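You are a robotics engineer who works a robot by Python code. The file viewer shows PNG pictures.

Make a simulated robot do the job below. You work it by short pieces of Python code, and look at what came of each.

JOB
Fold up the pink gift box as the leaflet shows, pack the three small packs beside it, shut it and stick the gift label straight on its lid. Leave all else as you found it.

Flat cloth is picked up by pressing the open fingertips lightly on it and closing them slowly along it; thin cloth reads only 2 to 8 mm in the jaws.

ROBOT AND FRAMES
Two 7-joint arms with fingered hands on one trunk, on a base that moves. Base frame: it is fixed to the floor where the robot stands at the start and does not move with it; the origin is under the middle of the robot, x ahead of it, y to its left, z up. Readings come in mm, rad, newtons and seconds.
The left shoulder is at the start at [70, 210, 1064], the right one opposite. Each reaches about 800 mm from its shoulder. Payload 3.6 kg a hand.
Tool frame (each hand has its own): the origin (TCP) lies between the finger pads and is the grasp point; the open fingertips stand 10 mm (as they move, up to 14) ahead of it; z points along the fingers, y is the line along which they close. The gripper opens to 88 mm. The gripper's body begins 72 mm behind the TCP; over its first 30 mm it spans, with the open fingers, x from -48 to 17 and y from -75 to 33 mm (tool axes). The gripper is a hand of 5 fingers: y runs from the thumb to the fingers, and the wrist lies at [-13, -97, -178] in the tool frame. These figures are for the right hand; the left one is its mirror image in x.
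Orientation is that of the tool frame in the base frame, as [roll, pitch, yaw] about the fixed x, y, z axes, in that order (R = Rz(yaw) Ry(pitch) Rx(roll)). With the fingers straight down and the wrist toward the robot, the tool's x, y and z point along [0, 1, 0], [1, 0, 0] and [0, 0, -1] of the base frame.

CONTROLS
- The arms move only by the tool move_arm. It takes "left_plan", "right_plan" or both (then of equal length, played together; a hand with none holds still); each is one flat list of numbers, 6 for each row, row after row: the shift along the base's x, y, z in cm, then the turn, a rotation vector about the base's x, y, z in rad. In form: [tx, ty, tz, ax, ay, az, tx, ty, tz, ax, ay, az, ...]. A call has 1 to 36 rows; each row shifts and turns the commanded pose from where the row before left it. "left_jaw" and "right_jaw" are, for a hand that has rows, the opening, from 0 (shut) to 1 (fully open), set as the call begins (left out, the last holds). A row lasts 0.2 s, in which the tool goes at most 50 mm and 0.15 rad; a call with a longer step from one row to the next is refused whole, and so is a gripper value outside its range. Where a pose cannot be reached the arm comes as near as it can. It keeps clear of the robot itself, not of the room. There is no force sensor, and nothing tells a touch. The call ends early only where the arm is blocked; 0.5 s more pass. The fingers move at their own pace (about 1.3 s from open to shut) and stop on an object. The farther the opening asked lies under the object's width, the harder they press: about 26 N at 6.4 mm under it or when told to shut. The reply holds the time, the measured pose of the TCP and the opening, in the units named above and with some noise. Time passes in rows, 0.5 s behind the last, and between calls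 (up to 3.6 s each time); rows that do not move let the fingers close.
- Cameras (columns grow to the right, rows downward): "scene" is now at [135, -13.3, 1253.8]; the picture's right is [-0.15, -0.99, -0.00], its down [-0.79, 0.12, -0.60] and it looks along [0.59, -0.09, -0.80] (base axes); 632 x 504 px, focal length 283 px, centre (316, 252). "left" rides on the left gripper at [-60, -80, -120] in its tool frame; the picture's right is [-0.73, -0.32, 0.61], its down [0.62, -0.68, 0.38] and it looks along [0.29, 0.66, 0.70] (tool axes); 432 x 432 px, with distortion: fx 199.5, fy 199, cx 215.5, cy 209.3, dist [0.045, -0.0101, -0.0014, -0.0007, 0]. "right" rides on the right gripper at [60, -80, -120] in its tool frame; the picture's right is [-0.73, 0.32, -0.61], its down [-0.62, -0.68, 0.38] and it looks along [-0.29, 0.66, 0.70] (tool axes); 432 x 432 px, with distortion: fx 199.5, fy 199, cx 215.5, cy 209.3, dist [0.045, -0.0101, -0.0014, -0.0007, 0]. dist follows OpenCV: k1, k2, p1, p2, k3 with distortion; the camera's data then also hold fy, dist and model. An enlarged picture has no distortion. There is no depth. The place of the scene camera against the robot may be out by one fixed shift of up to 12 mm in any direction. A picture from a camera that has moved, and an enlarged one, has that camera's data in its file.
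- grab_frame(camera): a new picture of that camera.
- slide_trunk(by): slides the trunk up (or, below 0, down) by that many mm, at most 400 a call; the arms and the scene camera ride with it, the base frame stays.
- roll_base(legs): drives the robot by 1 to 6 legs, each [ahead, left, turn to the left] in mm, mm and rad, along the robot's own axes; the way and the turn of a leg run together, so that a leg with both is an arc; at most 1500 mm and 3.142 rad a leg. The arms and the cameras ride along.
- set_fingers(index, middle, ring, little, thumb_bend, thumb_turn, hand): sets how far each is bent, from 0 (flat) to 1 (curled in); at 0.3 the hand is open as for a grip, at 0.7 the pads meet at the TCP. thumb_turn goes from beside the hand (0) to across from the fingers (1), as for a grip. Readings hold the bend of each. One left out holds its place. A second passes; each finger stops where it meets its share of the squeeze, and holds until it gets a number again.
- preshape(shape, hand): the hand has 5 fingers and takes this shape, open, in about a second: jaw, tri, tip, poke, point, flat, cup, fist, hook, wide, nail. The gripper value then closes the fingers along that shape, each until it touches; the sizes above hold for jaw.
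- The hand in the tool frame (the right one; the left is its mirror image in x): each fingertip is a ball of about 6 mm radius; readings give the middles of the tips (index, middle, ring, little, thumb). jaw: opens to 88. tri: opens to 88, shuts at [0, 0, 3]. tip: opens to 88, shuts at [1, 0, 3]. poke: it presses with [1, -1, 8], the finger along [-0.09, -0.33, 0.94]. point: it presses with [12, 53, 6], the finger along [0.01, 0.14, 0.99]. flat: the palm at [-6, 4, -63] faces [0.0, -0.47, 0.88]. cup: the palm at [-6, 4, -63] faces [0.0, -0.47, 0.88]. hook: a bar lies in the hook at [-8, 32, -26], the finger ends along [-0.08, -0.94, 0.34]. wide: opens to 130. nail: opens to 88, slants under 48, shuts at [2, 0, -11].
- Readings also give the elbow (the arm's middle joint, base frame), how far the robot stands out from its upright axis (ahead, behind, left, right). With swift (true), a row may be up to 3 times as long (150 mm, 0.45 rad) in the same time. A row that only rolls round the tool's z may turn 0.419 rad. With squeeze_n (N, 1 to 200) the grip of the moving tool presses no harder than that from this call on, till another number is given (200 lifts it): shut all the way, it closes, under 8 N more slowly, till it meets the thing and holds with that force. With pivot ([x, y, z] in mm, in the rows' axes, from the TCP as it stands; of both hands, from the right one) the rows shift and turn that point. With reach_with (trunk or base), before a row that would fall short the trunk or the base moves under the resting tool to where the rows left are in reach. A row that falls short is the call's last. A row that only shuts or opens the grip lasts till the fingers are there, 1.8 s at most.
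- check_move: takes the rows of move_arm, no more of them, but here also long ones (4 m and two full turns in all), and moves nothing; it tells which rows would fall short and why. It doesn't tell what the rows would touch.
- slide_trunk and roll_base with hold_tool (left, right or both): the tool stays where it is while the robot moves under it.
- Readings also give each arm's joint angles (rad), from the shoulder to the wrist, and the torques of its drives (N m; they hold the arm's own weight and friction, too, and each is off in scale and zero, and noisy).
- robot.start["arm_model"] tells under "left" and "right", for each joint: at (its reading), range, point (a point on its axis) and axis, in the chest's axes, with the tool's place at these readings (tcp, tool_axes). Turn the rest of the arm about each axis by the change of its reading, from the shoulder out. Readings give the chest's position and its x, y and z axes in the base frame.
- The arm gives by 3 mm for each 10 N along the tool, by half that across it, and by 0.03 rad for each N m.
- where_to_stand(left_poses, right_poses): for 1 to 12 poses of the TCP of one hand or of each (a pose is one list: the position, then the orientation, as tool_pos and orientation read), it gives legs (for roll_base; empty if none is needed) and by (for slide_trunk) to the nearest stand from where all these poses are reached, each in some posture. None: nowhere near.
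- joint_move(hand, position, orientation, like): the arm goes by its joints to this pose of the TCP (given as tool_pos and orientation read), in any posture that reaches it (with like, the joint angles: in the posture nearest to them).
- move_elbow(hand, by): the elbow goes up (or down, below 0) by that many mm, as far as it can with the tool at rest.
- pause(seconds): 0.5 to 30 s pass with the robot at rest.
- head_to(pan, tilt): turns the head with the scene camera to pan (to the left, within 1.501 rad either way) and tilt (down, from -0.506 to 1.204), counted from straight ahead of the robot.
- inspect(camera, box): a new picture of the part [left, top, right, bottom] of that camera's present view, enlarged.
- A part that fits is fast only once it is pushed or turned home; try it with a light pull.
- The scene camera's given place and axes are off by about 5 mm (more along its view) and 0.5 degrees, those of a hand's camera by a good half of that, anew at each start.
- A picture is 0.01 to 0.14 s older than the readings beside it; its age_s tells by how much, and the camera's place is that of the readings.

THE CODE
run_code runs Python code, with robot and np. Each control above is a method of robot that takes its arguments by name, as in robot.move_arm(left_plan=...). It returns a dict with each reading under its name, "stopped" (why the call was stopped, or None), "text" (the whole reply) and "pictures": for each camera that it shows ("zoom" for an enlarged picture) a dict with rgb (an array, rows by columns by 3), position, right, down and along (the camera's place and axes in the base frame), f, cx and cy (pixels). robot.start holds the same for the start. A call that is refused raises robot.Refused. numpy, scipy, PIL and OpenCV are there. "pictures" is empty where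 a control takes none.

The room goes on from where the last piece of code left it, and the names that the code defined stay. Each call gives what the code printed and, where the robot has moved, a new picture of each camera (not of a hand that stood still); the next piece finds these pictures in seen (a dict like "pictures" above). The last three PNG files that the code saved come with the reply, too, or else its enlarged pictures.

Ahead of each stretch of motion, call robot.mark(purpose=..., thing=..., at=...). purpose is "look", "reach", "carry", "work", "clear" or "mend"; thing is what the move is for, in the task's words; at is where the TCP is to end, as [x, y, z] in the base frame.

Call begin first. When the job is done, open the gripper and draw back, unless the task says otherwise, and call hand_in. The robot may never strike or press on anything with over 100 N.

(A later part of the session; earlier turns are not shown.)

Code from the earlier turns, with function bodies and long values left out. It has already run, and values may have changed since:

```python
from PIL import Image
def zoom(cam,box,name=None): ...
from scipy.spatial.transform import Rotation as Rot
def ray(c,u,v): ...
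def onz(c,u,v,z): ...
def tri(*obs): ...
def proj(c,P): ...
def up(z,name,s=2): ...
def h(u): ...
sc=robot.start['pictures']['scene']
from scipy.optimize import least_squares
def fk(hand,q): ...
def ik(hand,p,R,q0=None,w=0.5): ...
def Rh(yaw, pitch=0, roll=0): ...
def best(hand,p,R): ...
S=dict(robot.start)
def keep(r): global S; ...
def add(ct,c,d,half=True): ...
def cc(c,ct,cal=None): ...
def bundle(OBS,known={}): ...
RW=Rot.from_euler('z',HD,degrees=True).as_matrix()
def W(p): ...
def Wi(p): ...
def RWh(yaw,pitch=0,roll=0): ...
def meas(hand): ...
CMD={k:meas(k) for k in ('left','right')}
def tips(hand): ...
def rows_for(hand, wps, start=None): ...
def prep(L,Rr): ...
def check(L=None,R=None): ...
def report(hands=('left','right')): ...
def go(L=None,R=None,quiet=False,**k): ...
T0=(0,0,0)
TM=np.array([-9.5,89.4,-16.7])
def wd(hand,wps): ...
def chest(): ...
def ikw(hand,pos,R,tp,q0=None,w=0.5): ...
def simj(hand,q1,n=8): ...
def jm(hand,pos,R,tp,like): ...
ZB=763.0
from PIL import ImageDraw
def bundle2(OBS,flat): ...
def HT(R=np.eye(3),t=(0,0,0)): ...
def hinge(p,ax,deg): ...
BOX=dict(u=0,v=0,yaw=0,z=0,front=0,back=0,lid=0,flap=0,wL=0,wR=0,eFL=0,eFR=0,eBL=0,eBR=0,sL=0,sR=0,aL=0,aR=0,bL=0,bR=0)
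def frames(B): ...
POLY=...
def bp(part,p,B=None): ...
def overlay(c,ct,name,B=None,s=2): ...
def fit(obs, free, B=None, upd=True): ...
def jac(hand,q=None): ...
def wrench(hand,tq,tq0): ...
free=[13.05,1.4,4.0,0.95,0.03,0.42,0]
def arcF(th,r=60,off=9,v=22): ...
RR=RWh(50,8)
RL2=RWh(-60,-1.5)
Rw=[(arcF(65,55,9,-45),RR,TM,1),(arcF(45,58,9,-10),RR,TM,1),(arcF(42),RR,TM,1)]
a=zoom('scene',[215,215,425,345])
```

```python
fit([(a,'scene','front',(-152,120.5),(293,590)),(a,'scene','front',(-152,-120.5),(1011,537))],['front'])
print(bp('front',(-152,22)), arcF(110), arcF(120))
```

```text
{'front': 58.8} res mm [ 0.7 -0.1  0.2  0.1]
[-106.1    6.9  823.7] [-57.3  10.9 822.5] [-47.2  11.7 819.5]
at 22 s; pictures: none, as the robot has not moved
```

```python
robot.mark(purpose='work',thing='fold up the front wall of the gift box',at=(W(arcF(116,60,3,26))-RR@TM).tolist())
RR=RWh(45,5)
Rw=[(arcF(t,60,o,26),RR,TM,1) for t,o in ((57,8),(72,6),(86,4),(98,3),(108,3),(116,3))]
go(None,Rw)
print(wrench('left',S['left_joint torques'],free).round(2).tolist())
a=zoom('scene',[215,215,425,345]); B=dict(BOX);B['front']=116; overlay(a,'scene','a.png',B)
```

```text
right tcp [-114.9  -38.2  795.8] err [-0.1  1.2  2. ] rot [ 0.3 -0.1  0.5] w 125.6 elbow [-286.4 -401.2  940.9]
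   tips [[-65.8, 25.6, 825.4], [-43.6, 16.8, 822.9], [-108.8, -62.4, 847.7], [-102.4, -68.2, 850.6], [-200.7, 4.3, 860.0]]
   q [0.417, 0.77, -1.126, 2.323, 0.335, -1.086, 0.564] tq [5.38, 3.81, 4.34, 3.05, -0.36, 0.14, 0.02] bend [0.0, 0.0, 1.0, 1.0, 0.3, 0.03]
[0.57, -0.54, 15.11, -0.58, -0.31, -0.09]
at 24 s; pictures: scene, right, a.png
```

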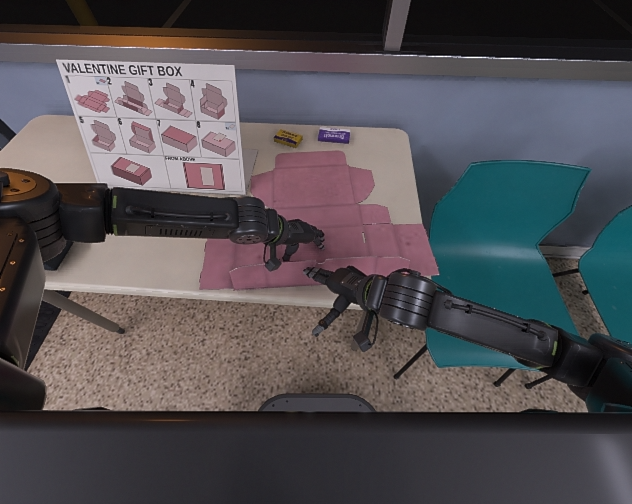

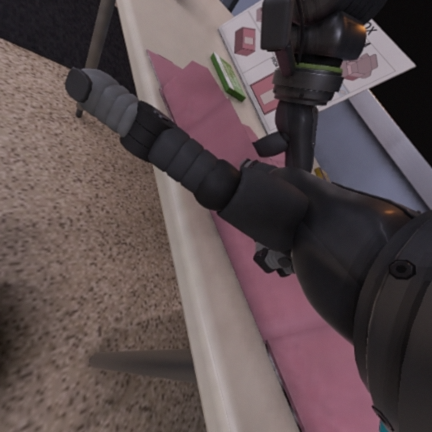

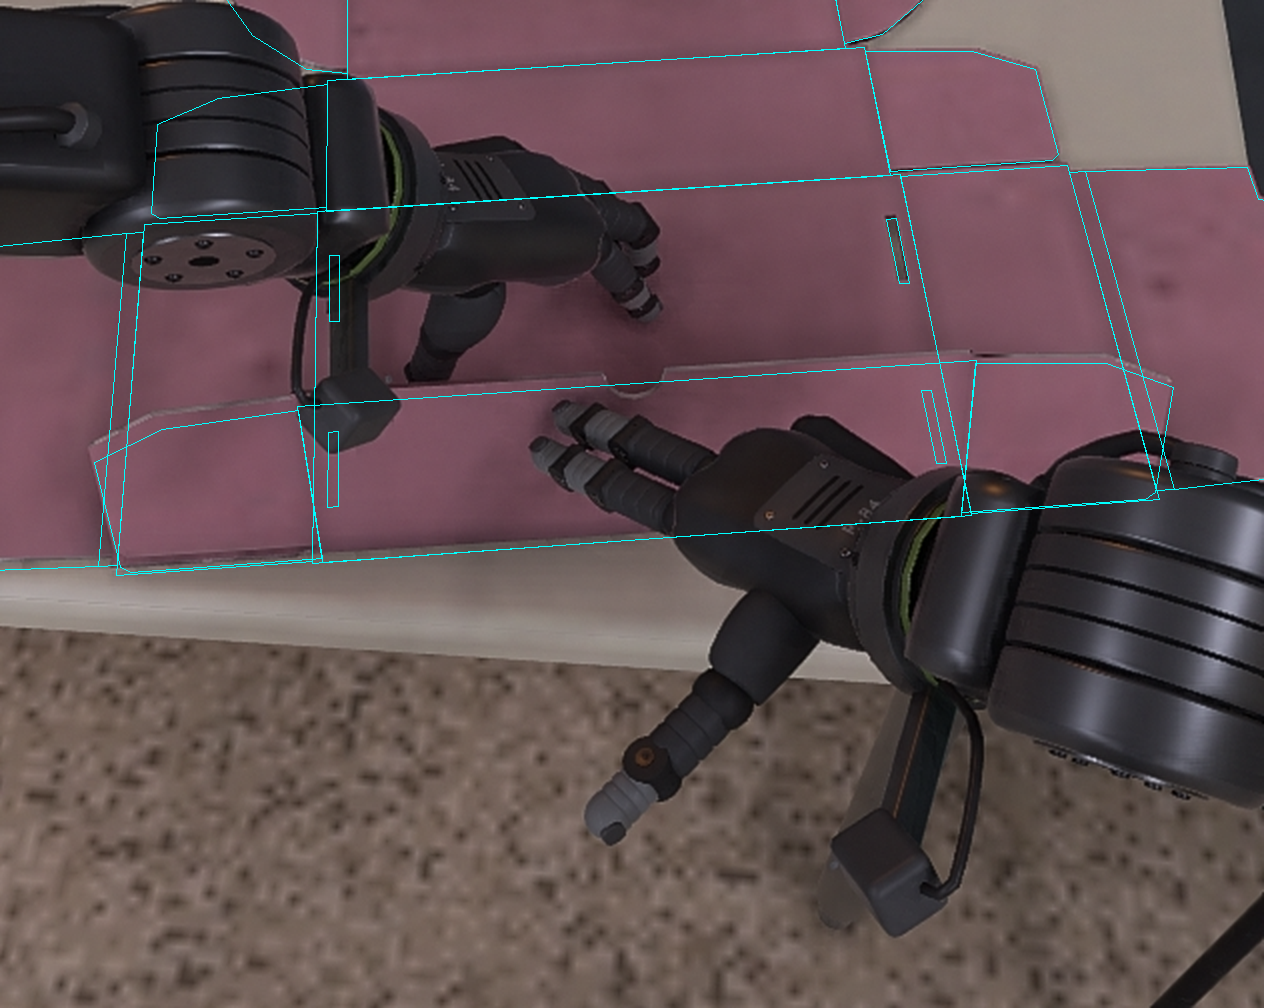

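```python
def seg(a,b,ra,rb,n): return [np.r_[np.array(a,float)+(np.array(b,float)-np.array(a,float))*t,ra+(rb-ra)*t] for t in np.linspace(0,1,n)]
MCP=np.array([[7,17,-62],[-10,20,-60],[-25,17,-61],[-38,10,-63]],float)
FLEN=[77,82,78,64]
def hand_spheres(hand,T=None):
    T=np.array(S[hand+'_fingertips'] if T is None else T,float).copy()
    if hand=='left': T[:,0]*=-1
    out=[];lab=[]
    for i in range(4):
        a,b=MCP[i],T[i]; d=np.linalg.norm(b-a); L=FLEN[i]; e=(b-a)/d; n=np.array([0,e[2],-e[1]]); n/=np.linalg.norm(n)
        bow=np.sqrt(max(L*L-d*d,0))/2*0.8
        p1=a+e*d*0.45+n*bow; p2=a+e*d*0.8+n*bow*0.62
        s=seg(a,p1,8,7.5,5)+seg(p1,p2,7.5,6.5,4)+seg(p2,b,6.5,6.3,4); out+=s; lab+=['f%d'%i]*len(s)
    tb=np.array([5,-33,-82.]); s=seg(tb,tb+(T[4]-tb)*0.4,13,10,4)+seg(tb+(T[4]-tb)*0.4,T[4],9,7,7); out+=s; lab+=['thumb']*len(s)
    for x in (4,-14,-33):
        s=seg((x,10,-70),(x*0.8-3,-42,-108),14,17,5); out+=s; lab+=['palm']*len(s)
    s=seg((-13,-62,-132),(-13,-97,-178),36,44,4); out+=s; lab+=['wrist']*len(s)
    s=seg((15,-70,-135),(64,-88,-128),10,18,4); out+=s; lab+=['cam']*len(s)
    out=np.array(out)
    if hand=='left': out[:,0]*=-1
    return out,np.array(lab)
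def draw_hand(c,ct,name,hands=('left','right'),s=2):
    im=Image.fromarray(c['rgb']); im=im.resize((im.width*s,im.height*s),Image.LANCZOS); d=ImageDraw.Draw(im); c2=cc(c,ct)
    for hd in hands:
        sp,_=hand_spheres(hd); p,R=meas(hd); P=p+sp[:,:3]@R.T; uv=(proj(c2,P)+0.5)*s; rr=sp[:,3]*c2['f']*s/((P-c2['position'])@c2['along'])
        for (x,y),r_ in zip(uv,rr): d.ellipse([x-r_,y-r_,x+r_,y+r_],outline=(255,255,0))
    im.save(name)
draw_hand(a,'scene','a.png')
b=zoom('right',[250,30,380,200]); draw_hand(b,'right','b.png',('left',))
s7=cc(seen['scene'],'scene')
print('chair',tri((cc(sc,'scene'),545,120),(s7,472,163)))
for zc in (750,800,850): print(Wi(onz(s7,472,163,zc)),Wi(onz(s7,590,165,zc)))
c_=zoom('scene',[420,130,632,300]); up(c_,'c.png',1)
```

```text
chair (array([ 825.6, -763.3,  868.1]), [33.0, 33.0])
[ 353.2 -476.9  750. ] [ 345.  -834.6  750. ]
[ 295.4 -437.1  800. ] [ 288. -765.  800.]
[ 237.7 -397.4  850. ] [ 230.9 -695.4  850. ]
at 24 s; pictures: a.png, b.png, c.png
```

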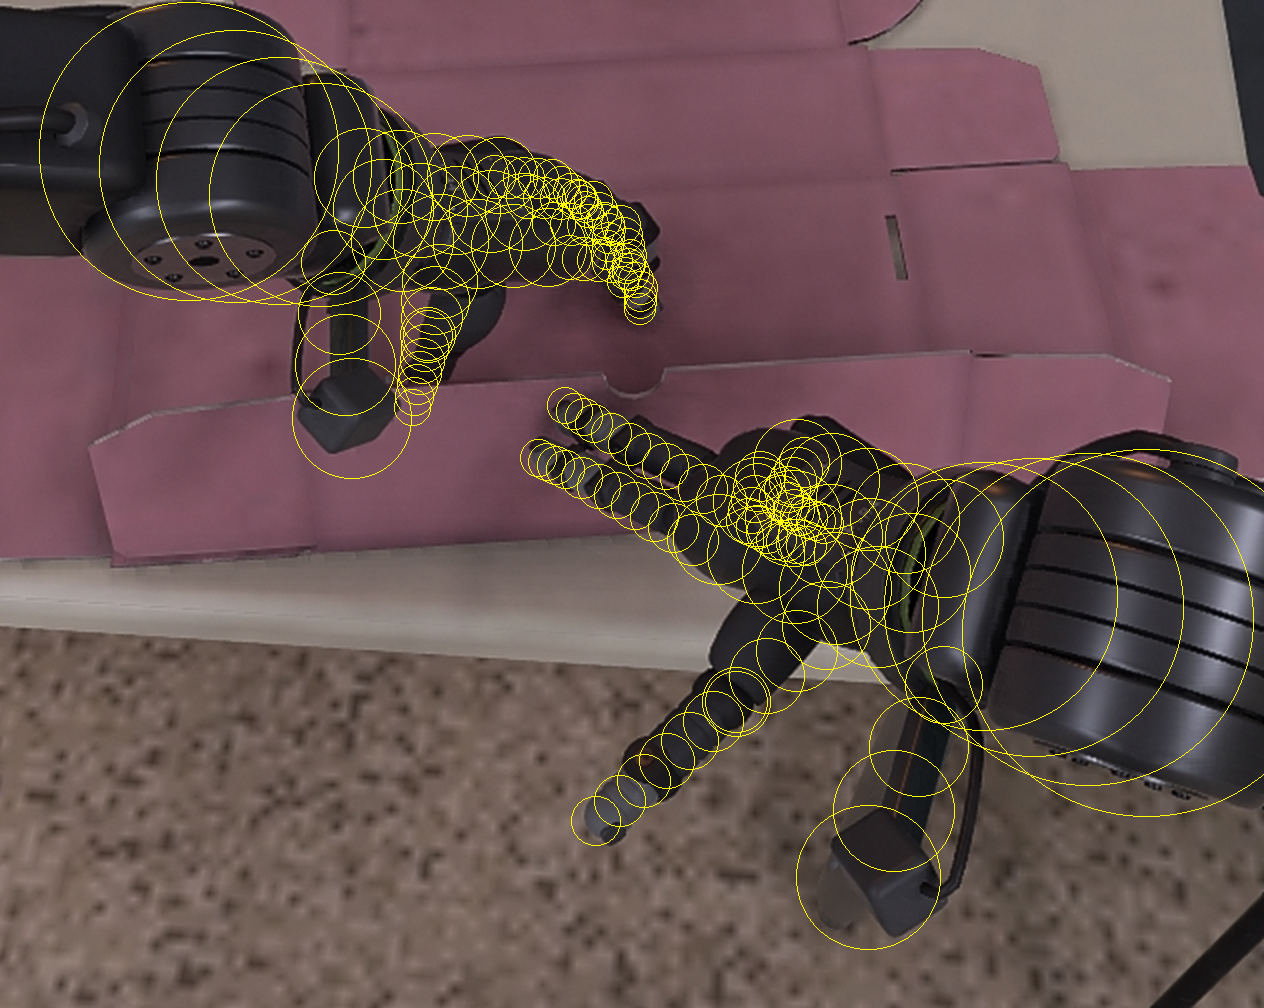

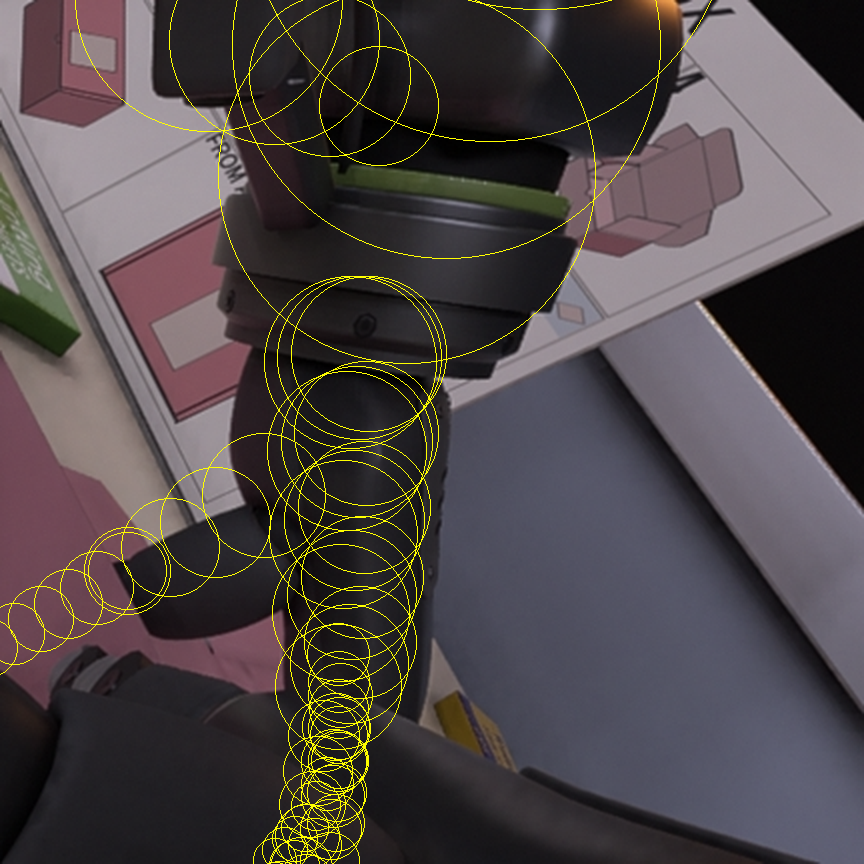

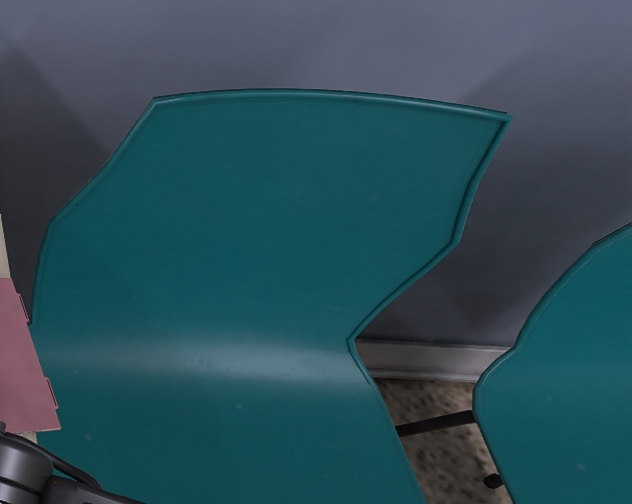

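```python
import inspect as _i
_src_tb=np.array([3,-24,-76.])
def hand_spheres(hand,T=None):
    T=np.array(S[hand+'_fingertips'] if T is None else T,float).copy()
    if hand=='left': T[:,0]*=-1
    out=[];lab=[]
    for i in range(4):
        a,b=MCP[i],T[i]; d=np.linalg.norm(b-a); L=FLEN[i]; e=(b-a)/d; n=np.array([0,e[2],-e[1]]); n/=np.linalg.norm(n)
        bow=np.sqrt(max(L*L-d*d,0))/2*0.9
        p1=a+e*d*0.45+n*bow; p2=a+e*d*0.8+n*bow*0.62
        s=seg(a,p1,8,7.5,5)+seg(p1,p2,7.5,6.5,4)+seg(p2,b,6.5,6.3,4); out+=s; lab+=['f%d'%i]*len(s)
    tb=_src_tb; s=seg(tb,tb+(T[4]-tb)*0.35,13,11,4)+seg(tb+(T[4]-tb)*0.4,T[4],9,6.7,7); out+=s; lab+=['thumb']*len(s)
    for x in (4,-14,-33):
        s=seg((x,12,-68),(x*0.8-3,-42,-106),14,18,5); out+=s; lab+=['palm']*len(s)
    s=seg((-13,-62,-132),(-13,-97,-178),37,44,4); out+=s; lab+=['wrist']*len(s)
    s=seg((15,-70,-135),(64,-88,-128),10,18,4); out+=s; lab+=['cam']*len(s)
    out=np.array(out)
    if hand=='left': out[:,0]*=-1
    return out,np.array(lab)
def polydist(P2,pl):
    pl=np.array(pl,float); A=pl; Bv=np.roll(pl,-1,0)-A
    t=np.clip(np.einsum('nij,ij->ni',P2[:,None]-A,Bv)/np.sum(Bv*Bv,1),0,1)
    d=np.linalg.norm(P2[:,None]-(A+t[...,None]*Bv),axis=2).min(1)
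    x,y=P2[:,0:1],P2[:,1:2]; A2=np.roll(pl,-1,0)
    with np.errstate(divide='ignore',invalid='ignore'):
        ins=(((A[:,1]>y)!=(A2[:,1]>y))&(x<Bv[:,0]*(y-A[:,1])/Bv[:,1]+A[:,0])).sum(1)%2==1
    return np.where(ins,0,d)
TABLE=[(-124,-215),(-113,-247),(-84,-264),(500,-304),(540,-270),(620,1100),(-42,1100)]
def clear(hand,pos,R,tp,B=None,T=None,lim=12,skip=()):
    sp,lab=hand_spheres(hand,T); P=Wi(W(pos)+(sp[:,:3]-np.array(tp))@R.T); F=frames(B or BOX); out={}
    for k,pl in POLY.items():
        if k in skip: continue
        L=(P-F[k][:3,3])@F[k][:3,:3]; d=np.hypot(polydist(L[:,:2],pl),np.maximum(np.abs(L[:,2]+1.25)-1.25,0))-sp[:,3]
        for g in set(lab):
            m=d[lab==g].min()
            if m<lim: out[k+':'+str(g)]=round(float(m),1)
    d=np.hypot(polydist(P[:,:2],TABLE),np.maximum(np.abs(P[:,2]-747.5)-13,0))-sp[:,3]
    if 'table' not in skip:
        for g in set(lab):
            m=d[lab==g].min()
            if m<lim: out['table:'+str(g)]=round(float(m),1)
    return out
def RB(yaw,pitch=0,roll=0,B=None): return RWh(yaw+(B or BOX)['yaw'],pitch,roll)
BOX.update(u=14,v=-5.4,yaw=4.4,front=92)
B=dict(BOX); B.update(back=116,lid=7)
p,R=meas('left'); print('now',clear('left',Wi(p),R,T0,B,skip=('base','table'),lim=20))
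for yaw,roll,u in ((-65,-15,-5),(-65,-25,-5),(-65,-20,-15),(-80,-20,-15),(-80,-15,-25),(-90,-15,-25),(-75,-12,-28)):
    print(yaw,roll,u,clear('left',bp('base',(u,35,8)),RB(yaw,0,-roll),T0,B,skip=('base','table'),lim=20))
```

```text
now {'back:f1': 17.0, 'back:f2': 6.5, 'back:palm': 7.4, 'back:f3': -2.0, 'lid:f1': 17.2, 'lid:f2': 6.4, 'lid:wrist': -29.2, 'lid:palm': -9.4, 'lid:f3': -2.0, 'flap:wrist': -16.7, 'wL:wrist': -37.7, 'wL:palm': 5.2}
-65 -15 -5 {'back:f2': 18.2, 'back:f3': 10.4, 'lid:f2': 17.9, 'lid:wrist': -1.4, 'lid:palm': 7.0, 'lid:f3': 8.8, 'flap:wrist': -3.0, 'wL:wrist': 0.8}
-65 -25 -5 {'front:palm': 16.7, 'front:thumb': 19.1, 'back:f3': 15.3, 'lid:palm': 16.2, 'lid:f3': 14.7}
-65 -20 -15 {'front:palm': 17.2, 'front:thumb': 15.3, 'lid:palm': 19.8, 'lid:f3': 20.0, 'flap:wrist': 18.8}
-80 -20 -15 {'front:palm': 18.7, 'front:thumb': 18.9, 'lid:wrist': 4.1, 'flap:wrist': 4.1, 'wL:wrist': 5.6}
-80 -15 -25 {'front:palm': 17.6, 'front:thumb': 15.8, 'lid:wrist': -0.9, 'flap:wrist': -0.6, 'wL:wrist': 0.6}
-90 -15 -25 {'front:palm': 17.5, 'front:thumb': 19.4, 'lid:wrist': -11.2, 'lid:palm': 14.6, 'flap:wrist': -8.0, 'wL:wrist': -14.2}
-75 -12 -28 {'front:palm': 18.8, 'front:thumb': 15.3, 'lid:wrist': -0.3, 'flap:wrist': -0.9, 'wL:wrist': 1.8}
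at 24 s; pictures: none, as the robot has not moved
```

```python
def path_clear(hand,wps,B=None,T=None,lim=6,skip=()):
    _,ps=rows_for(hand,wps)
    for i,(p,R) in enumerate(ps):
        c=clear(hand,Wi(p),R,T0,B(i) if callable(B) else B,T,lim,skip)
        if c: print('  ',hand,i+1,c)
TI_L=np.array([-4.9,49.0,1.9]); TT_L=np.array([-0.2,-50.7,1.2]); TH_L=(TI_L+TT_L)/2
def holdL(dz,B=None): return (bp('base',(-15,35,6.5+dz),B),RB(-65,0,20,B),TH_L)
def pressR(dz,B=None): return (bp('base',(62,-100,6.3+dz),B),RB(75,-5,0,B),TM)
pl,Rl=CMD['left']
Lw=[(Wi(pl)+[0,0,0],Rl,T0,2),(Wi(pl)+[0,0,18],Rl,T0,1),(*holdL(10),4),(*holdL(3),1),(*holdL(-2.5),2)]
Rw=[(arcF(100,62,9,20),RR,TM,1),(arcF(80,64,12,-10),RWh(52,5),TM,1),(bp('base',(-100,-110,92)),RWh(72,0),TM,3),(bp('base',(-40,-130,100)),RWh(79,-3),TM,2),(*pressR(15),3),(*pressR(-4),2)]
print(wd('right',Rw),wd('left',Lw)); path_clear('left',Lw); path_clear('right',Rw)
B1=dict(BOX); B1.update(u=-10,v=-70,yaw=-25)
def dragB(t):
    B=dict(BOX)
    for k in ('u','v','yaw'): B[k]=BOX[k]+(B1[k]-BOX[k])*t
    return B
ts=[0.05,0.15,0.3,0.45,0.6,0.75,0.87,0.95,1]
Ld=[(*holdL(-2.5,dragB(t)),1) for t in ts]; Rd=[(*pressR(-4,dragB(t)),1) for t in ts]
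check(Lw+[(*holdL(-2.5),2)]+Ld,Rw+Rd)
```

```text
[273. 263. 270. 287. 310. 346. 382. 418. 455. 493. 496. 500.] [433. 433. 425. 412. 401. 392. 383. 387. 388. 390.]
   left 1 {'base:f1': -5.1, 'base:f2': -6.3, 'base:f0': -6.1, 'base:thumb': -6.1, 'table:f1': -6.3, 'table:f2': -4.3, 'table:f0': -6.3, 'table:thumb': -3.6}
   left 2 {'base:f1': -5.1, 'base:f2': -6.3, 'base:f0': -6.1, 'base:thumb': -6.1, 'table:f1': -6.3, 'table:f2': -4.3, 'table:f0': -6.3, 'table:thumb': -3.6}
   left 8 {'base:f1': 5.6, 'base:f0': 2.1, 'base:thumb': 3.9, 'table:f0': 4.6}
   left 9 {'base:f1': 2.8, 'base:f0': -0.7, 'base:thumb': 1.2, 'table:f1': 5.3, 'table:f0': 1.8, 'table:thumb': 3.7}
   left 10 {'base:f1': 0.1, 'base:f0': -3.4, 'base:thumb': -1.6, 'table:f1': 2.6, 'table:f0': -0.9, 'table:thumb': 0.9}
   right 1 {'front:f1': -6.4}
   right 12 {'base:f1': -2.1, 'base:f0': 2.0, 'table:f1': 0.4, 'table:f0': 4.5}
21 rows: every row is in reach
left fingertips at the last pose, as now bent (base frame): [[595.0, -521.0, 767.0], [609.0, -519.0, 772.0], [620.0, -517.0, 779.0], [627.0, -514.0, 798.0], [579.0, -423.0, 770.0]]
right fingertips at the last pose, as now bent (base frame): [[610.0, -619.0, 771.0], [620.0, -623.0, 760.0], [596.0, -710.0, 810.0], [604.0, -714.0, 813.0], [491.0, -670.0, 825.0]]
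at 24 s; pictures: scene
```

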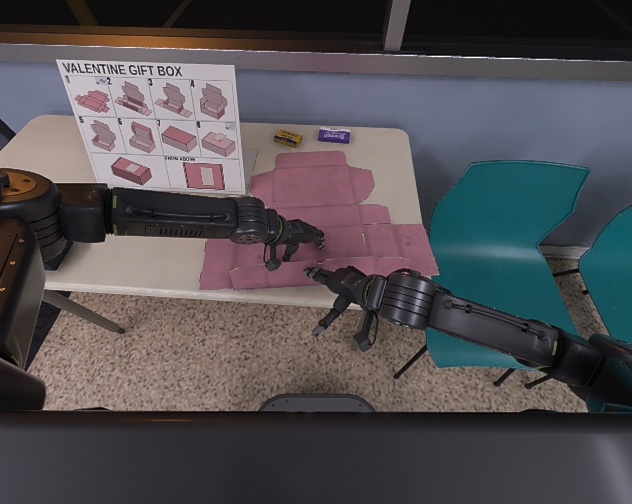

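```python
def holdL(dz,B=None): return (bp('base',(-15,35,6.5+dz),B),RB(-65,1,20,B),TH_L)
Lw=[(Wi(pl)+[0,0,0],Rl,T0,2),(Wi(pl)+[0,0,18],Rl,T0,1),(*holdL(10),5),(*holdL(3),2),(*holdL(-2.5),2)]
robot.mark(purpose='reach',thing='base of the gift box',at=(W(pressR(-4)[0])-pressR(-4)[1]@TM).tolist())
go(Lw,Rw)
print(S['right_fingertips'])
a=zoom('scene',[215,200,445,345]); overlay(a,'scene','a.png')
```

```text
left tcp [ -1.9  29.8 771.6] err [-0.3  1.3  2.3] rot [-0.1 -0.1  0.1] w 87.5 elbow [-141.2  358.5 1054.5]
   tips [[18.6, -14.9, 769.1], [32.0, -9.5, 771.8], [41.3, -3.0, 780.8], [45.8, 1.8, 799.8], [-26.4, 74.2, 769.4]]
   q [1.227, 0.59, -1.892, 1.955, 0.335, -0.84, 0.724] tq [11.64, 1.18, 3.4, 1.72, -0.16, 0.09, 0.0] bend [0.3, 0.3, 0.3, 0.3, 0.29, 0.97]
right tcp [  58.1 -188.6  757.3] err [ 0.6 -1.   0.8] rot [ 0.1 -0.1  0. ] w 125.6 elbow [-198.9 -402.3 1008.4]
   tips [[63.9, -104.3, 772.3], [83.7, -97.8, 768.9], [78.2, -196.0, 810.7], [86.8, -196.8, 813.6], [-34.9, -189.6, 825.5]]
   q [0.885, 0.771, -1.173, 1.398, 1.587, -1.028, -0.986] tq [11.33, 3.84, 5.56, 2.02, 0.15, 0.33, -0.07] bend [0.0, 0.0, 1.0, 1.0, 0.3, 0.03]
[[9.8, 82.4, -22.1], [-8.5, 92.6, -19.5], [-21.2, -8.1, -52.9], [-29.8, -7.5, -55.8], [91.1, -23.8, -66.5]]
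at 27 s; pictures: scene, right, left, a.png
```

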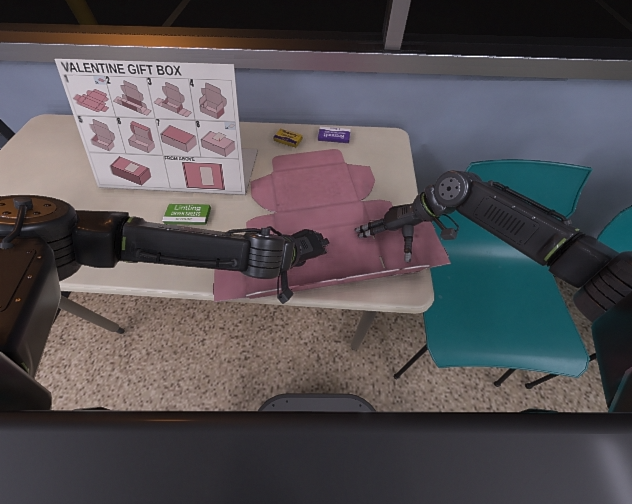

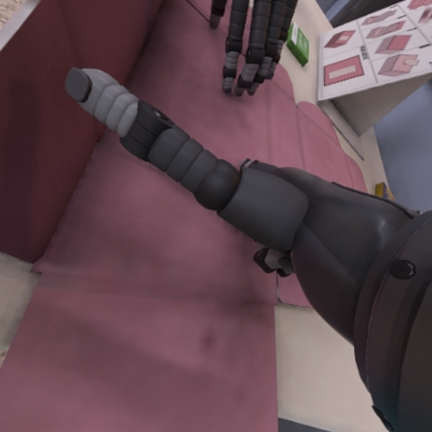

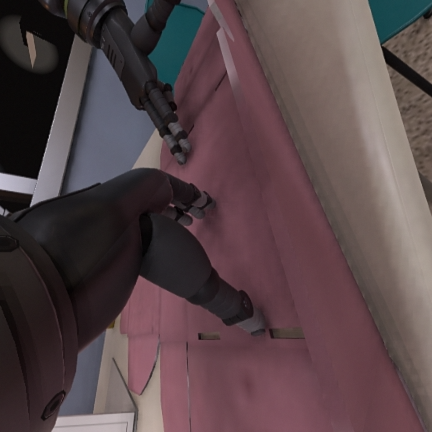

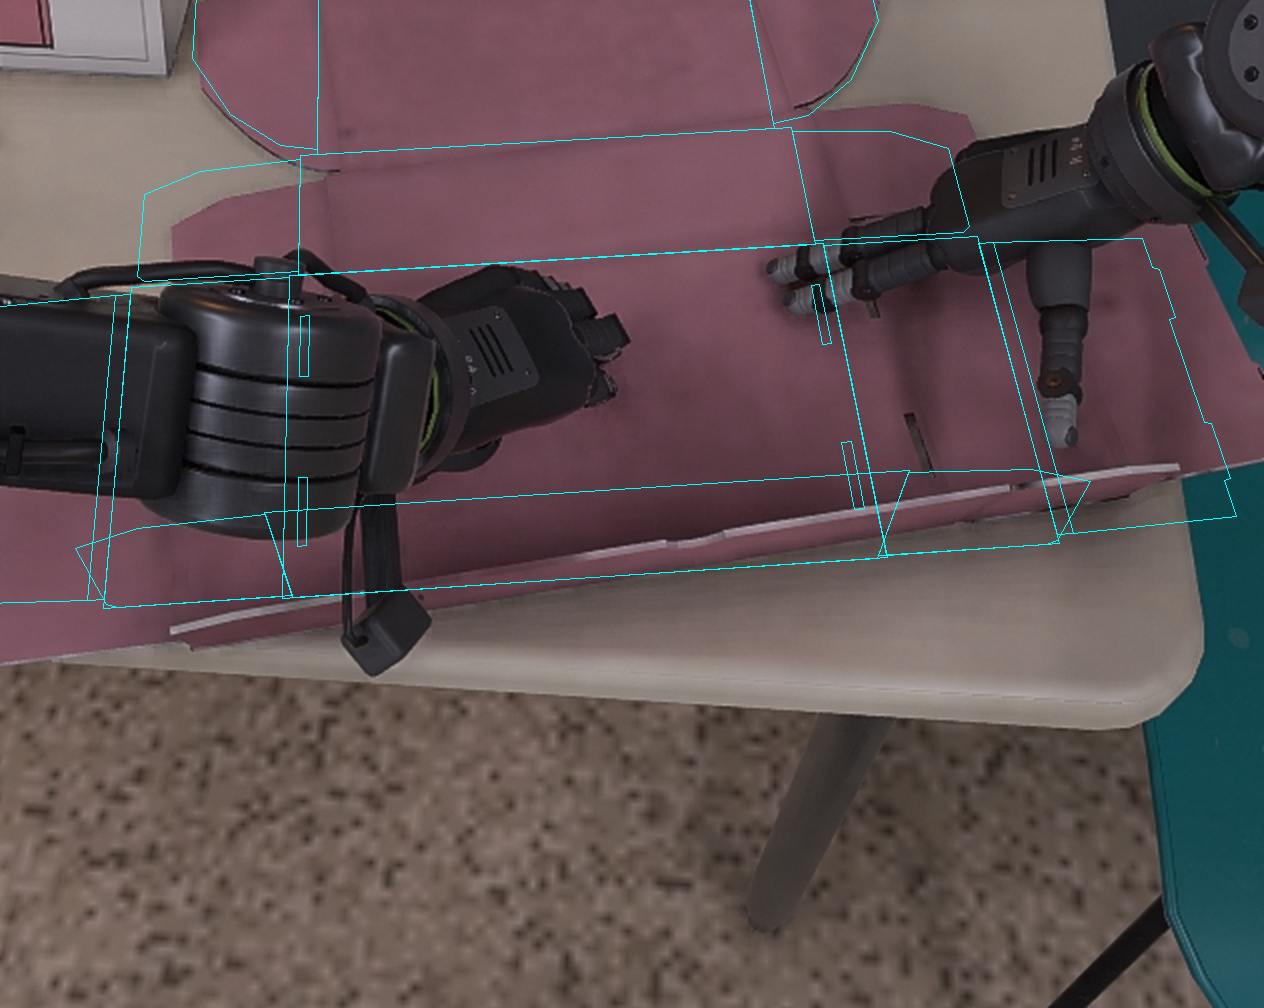

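```python
fit([(a,'scene','base',(25.5,-117),(876,318)),(a,'scene','base',(-25.5,-117),(909,414)),(a,'scene','lid',(155,-113),(795,106)),(a,'scene','lid',(155,113),(340,171)),(a,'scene','eBL',(134,194.5),(172,227)),(a,'scene','eBR',(134,-194.5),(967,115)),
 (a,'scene','front',(-152,-120.5,-1.2),(1010,488)),(a,'scene','eFL',(-134,194.5,-1.2),(171,631)),(a,'scene','eFR',(-134,-194.5,-1.2),(1179,467))],['u','v','yaw','front'])
overlay(a,'scene','a.png')
b=zoom('left',[150,0,432,432]); overlay(b,'left','b.png')
overlay(seen['right'],'right','c.png')
```

```text
{'u': 16.0, 'v': -33.0, 'yaw': 10.3, 'front': 75.6} res mm [-0.1  0.2 -0.2 -0.2 -0.2  0.4  0.3 -0.8  0.4  0.1 -0.7  0.7  0.2 -0.5  1.   0.2 -0.7  0.5]
at 27 s; pictures: a.png, b.png, c.png
```

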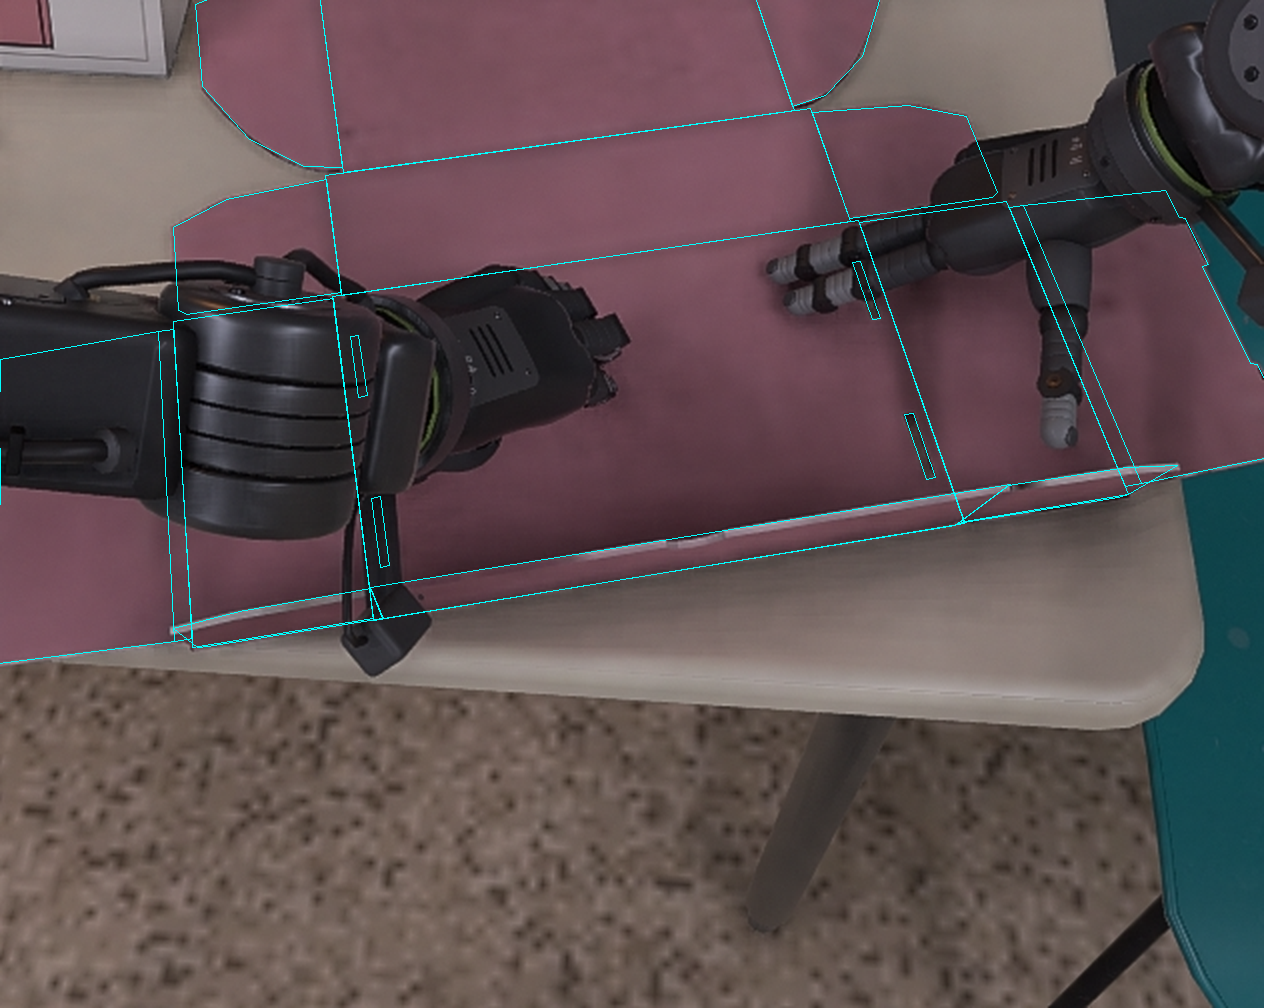

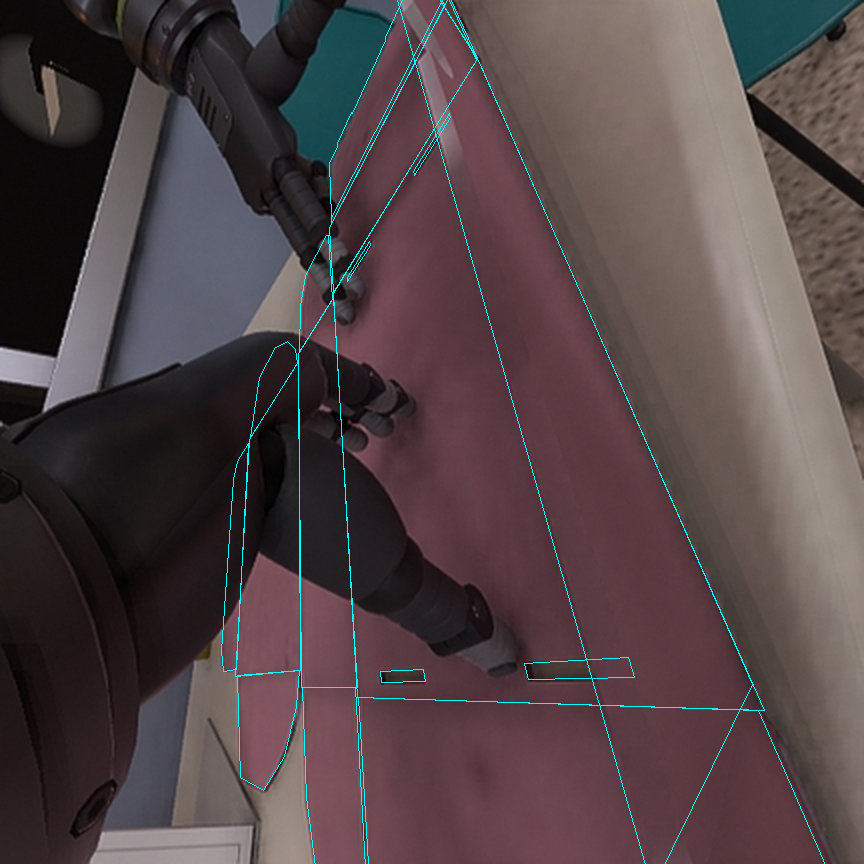

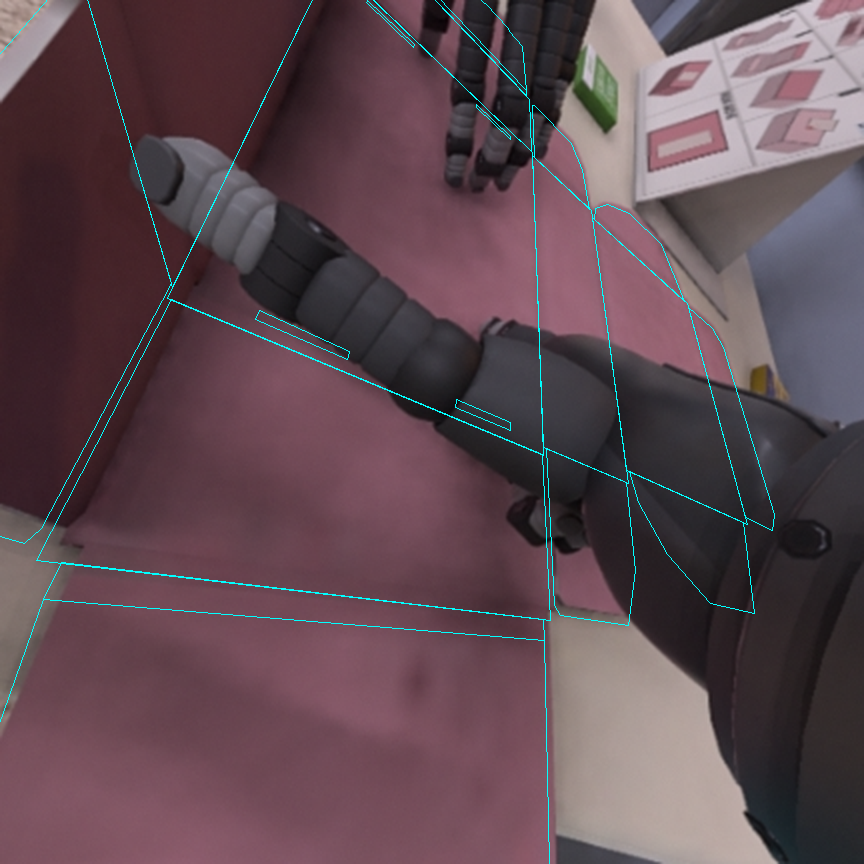

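```python
a=zoom('scene',[215,200,445,345]); overlay(a,'scene','b.png')
B0=dict(BOX); B1=dict(BOX); B1.update(u=-8,v=-72,yaw=-23)
def dragB(t):
    B=dict(B0)
    for k in ('u','v','yaw'): B[k]=B0[k]+(B1[k]-B0[k])*t
    return B
def carried(hand,Ba,Bb,dz=0,pose=None):
    p,R=pose or CMD[hand]; M=frames(Bb)['base']@np.linalg.inv(frames(Ba)['base'])
    return ((M@np.r_[Wi(p),1])[:3]+[0,0,dz],RW@M[:3,:3]@RW.T@R,T0)
ts=[0.04,0.12,0.25,0.4,0.55,0.7,0.83,0.93,1]
Ld=[(*carried('left',B0,B0,0),1)]+[(*carried('left',B0,dragB(t),0),1) for t in ts]
Rd=[(*carried('right',B0,B0,-3.5),1)]+[(*carried('right',B0,dragB(t),-3.5),1) for t in ts]
for part,pt in (('bL',(73,274)),('bL',(-73,274)),('wL',(279,176)),('wR',(221,-176)),('wR',(182,-155)),('lid',(309,-112)),('base',(-81,-121)),('eBR',(134,-194))): print(part,pt,[bp(part,pt,dragB(t))[:2].round().tolist() for t in (0,0.5,1)])
print(robot.check_move(**prep(Ld,Rd)[0])['text'][:200])
```

```text
bL (73, 274) [[39.0, 250.0], [107.0, 212.0], [166.0, 152.0]]
bL (-73, 274) [[-105.0, 224.0], [-38.0, 228.0], [32.0, 209.0]]
wL (279, 176) [[259.0, 190.0], [301.0, 92.0], [318.0, -19.0]]
wR (221, -176) [[265.0, -167.0], [204.0, -252.0], [127.0, -320.0]]
wR (182, -155) [[223.0, -153.0], [168.0, -227.0], [99.0, -286.0]]
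lid (309, -112) [[340.0, -88.0], [299.0, -198.0], [233.0, -296.0]]
base (-81, -121) [[-42.0, -167.0], [-90.0, -164.0], [-130.0, -152.0]]
eBR (134, -194) [[183.0, -200.0], [116.0, -260.0], [40.0, -303.0]]
every row is in reach
left fingertips at the last pose, as now bent (base frame): [[605.0, -496.0, 768.0], [618.0, -495.0, 772.0], [630.0, -494.0, 780.0], [637.0, -490.0, 799.0], [596.0, -397.0, 769.0
at 27 s; pictures: scene, b.png
```

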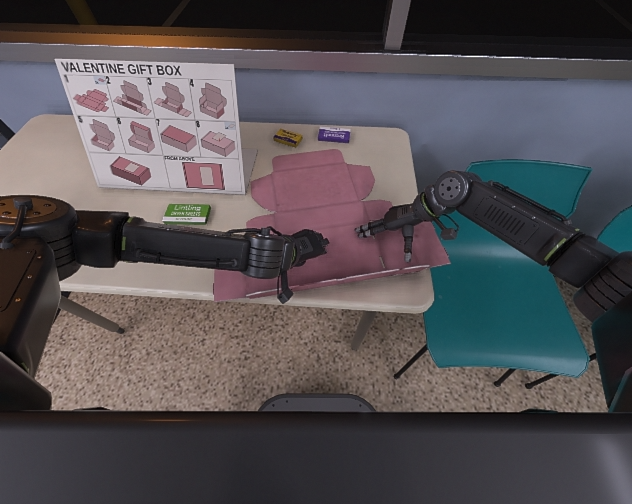

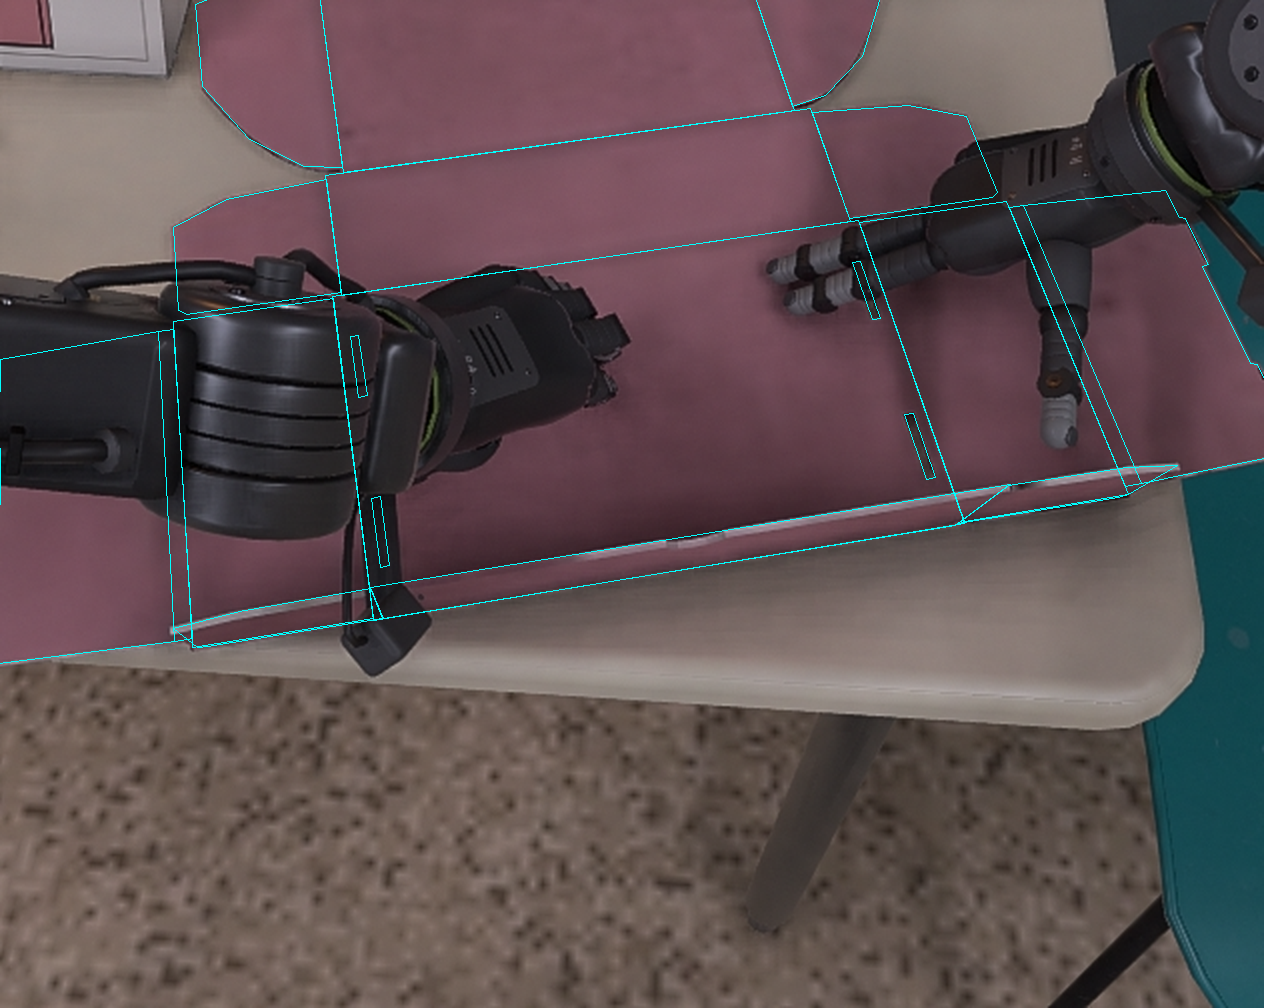

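```python
robot.mark(purpose='work',thing='turn the gift box blank so that its lid overhangs the table edge',at=W(Rd[-1][0]).tolist())
go(Ld,Rd)
print(S['right_fingertips'])
BOX.update(B1)
a=zoom('scene',[230,170,470,350]); overlay(a,'scene','a.png')
```

```text
left tcp [ 10.5  -9.8 770.3] err [-0.6  1.1  1. ] rot [-0.1 -0.  -0. ] w 80.1 elbow [-101.1  305.  1134.1]
   tips [[2.9, -58.4, 767.7], [17.1, -61.3, 770.5], [28.4, -61.0, 779.5], [34.8, -59.5, 798.5], [14.4, 40.7, 768.2]]
   q [1.562, 0.38, -2.276, 1.721, 0.752, -0.18, 0.262] tq [13.18, 0.47, 2.91, 0.09, 0.12, 0.34, 0.04] bend [0.3, 0.3, 0.3, 0.3, 0.36, 0.97]
right tcp [ -56.9 -222.6  755.7] err [1.3 1.4 2.7] rot [ 0.8 -0.2 -0.2] w 126.9 elbow [-302.9 -483.3 1042.7]
   tips [[-6.8, -157.3, 768.6], [12.8, -161.8, 766.2], [-44.3, -240.5, 808.9], [-37.5, -245.9, 811.7], [-135.3, -174.1, 825.9]]
   q [0.571, 1.183, -1.147, 2.03, 0.983, -0.7, 0.077] tq [4.08, 8.78, 2.81, 0.32, -0.37, -1.01, -0.36] bend [0.0, 0.0, 1.0, 1.0, 0.28, 0.03]
[[9.6, 80.5, -19.0], [-7.7, 91.1, -17.5], [-21.2, -8.1, -52.9], [-29.8, -7.5, -55.8], [90.5, -25.0, -67.9]]
at 30 s; pictures: scene, right, left, a.png
```

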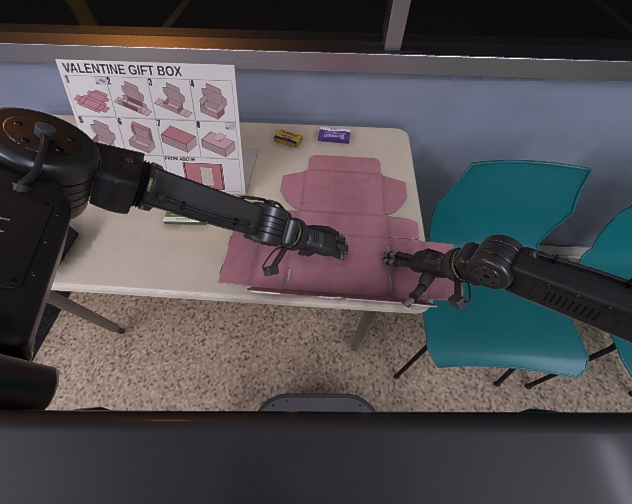

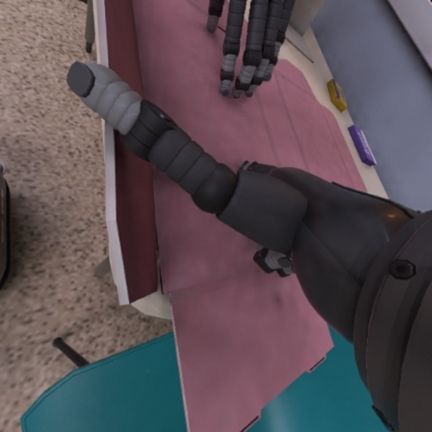

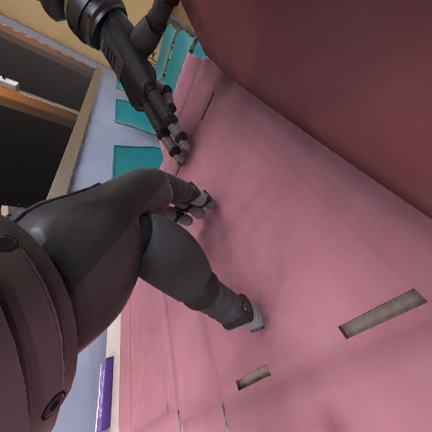

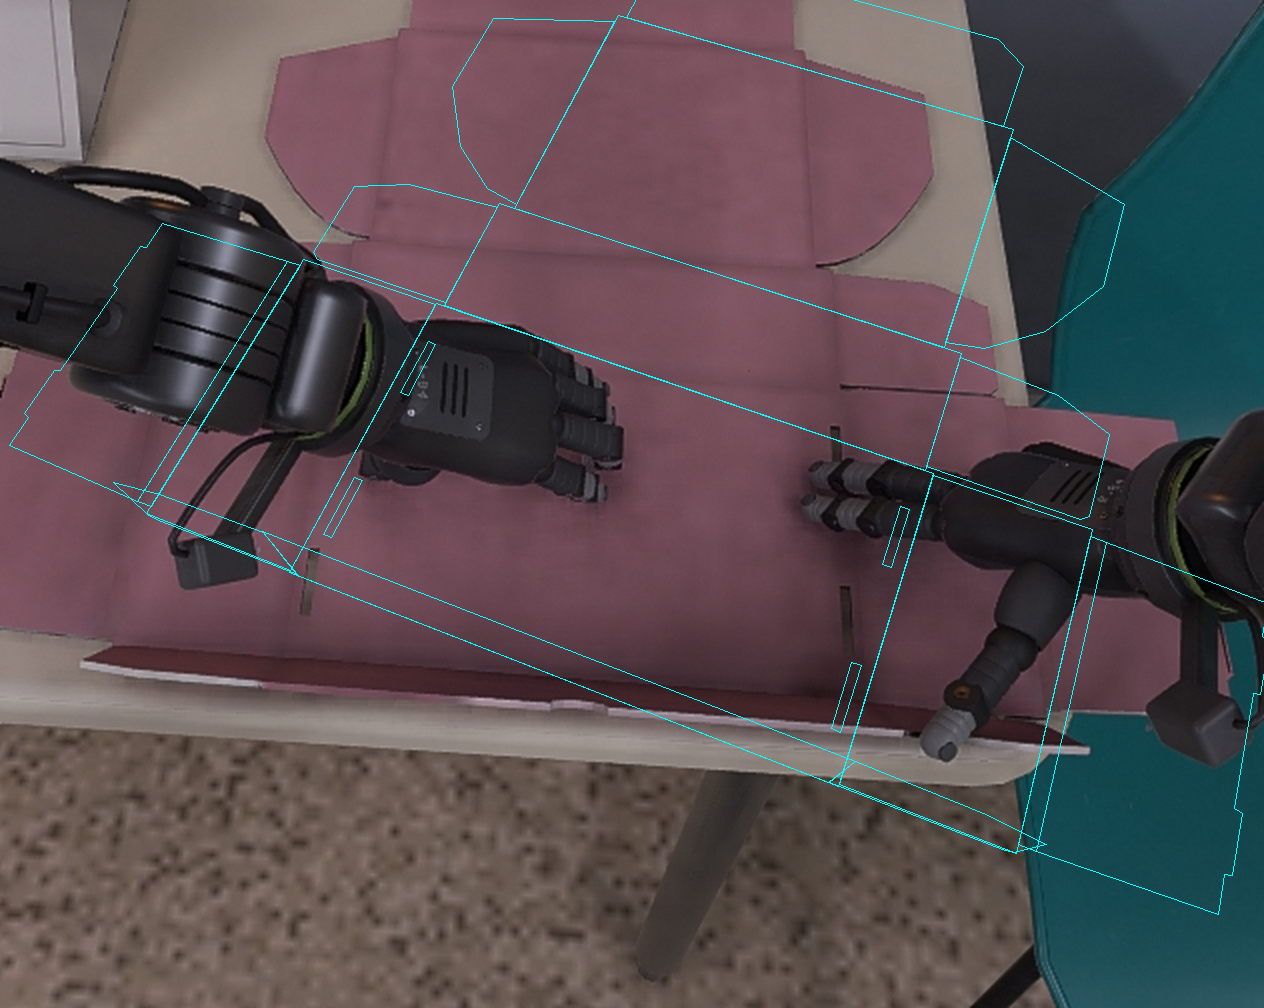

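```python
BOX.update(u=-10,v=-55,yaw=-3.5,front=55)
fit([(a,'scene','base',(58,-117),(835,427)),(a,'scene','base',(-25.5,-117),(845,587)),(a,'scene','base',(81,-121),(841,386)),(a,'scene','lid',(155,-113),(817,265)),(a,'scene','lid',(155,113),(369,237)),(a,'scene','base',(-58,117),(305,614)),(a,'scene','lid',(309,112),(399,30)),(a,'scene','lid',(309,-112),(804,52)),
 (a,'scene','front',(-152,-120.5,-1.2),(906,733)),(a,'scene','eFL',(-134,194.5,-1.2),(82,665)),(a,'scene','eFR',(-134,-194.5,-1.2),(1089,750))],['u','v','yaw','front','eFR'])
overlay(a,'scene','a.png')
print(bp('wR',(221,-176)),bp('eBR',(134,-194)),bp('eBR',(86,-194)))
b=zoom('right',[30,0,250,220]); up(b,'b.png')
```

```text
{'u': -6.6, 'v': -55.3, 'yaw': -4.4, 'front': 60.9, 'eFR': -2.7} res mm [ 0.1  0.5  0.1  0.3  0.   1.1 -0.1  0.3 -0.1  0.5  0.3  0.8  1.1 -1.9 -1.1 -1.7 -0.3 -0.1  0.4  0.2 -0.4 -0. ]
[ 200.2 -247.7  763. ] [ 112.1 -259.   763. ] [  64.2 -255.3  763. ]
at 31 s; pictures: a.png, b.png
```

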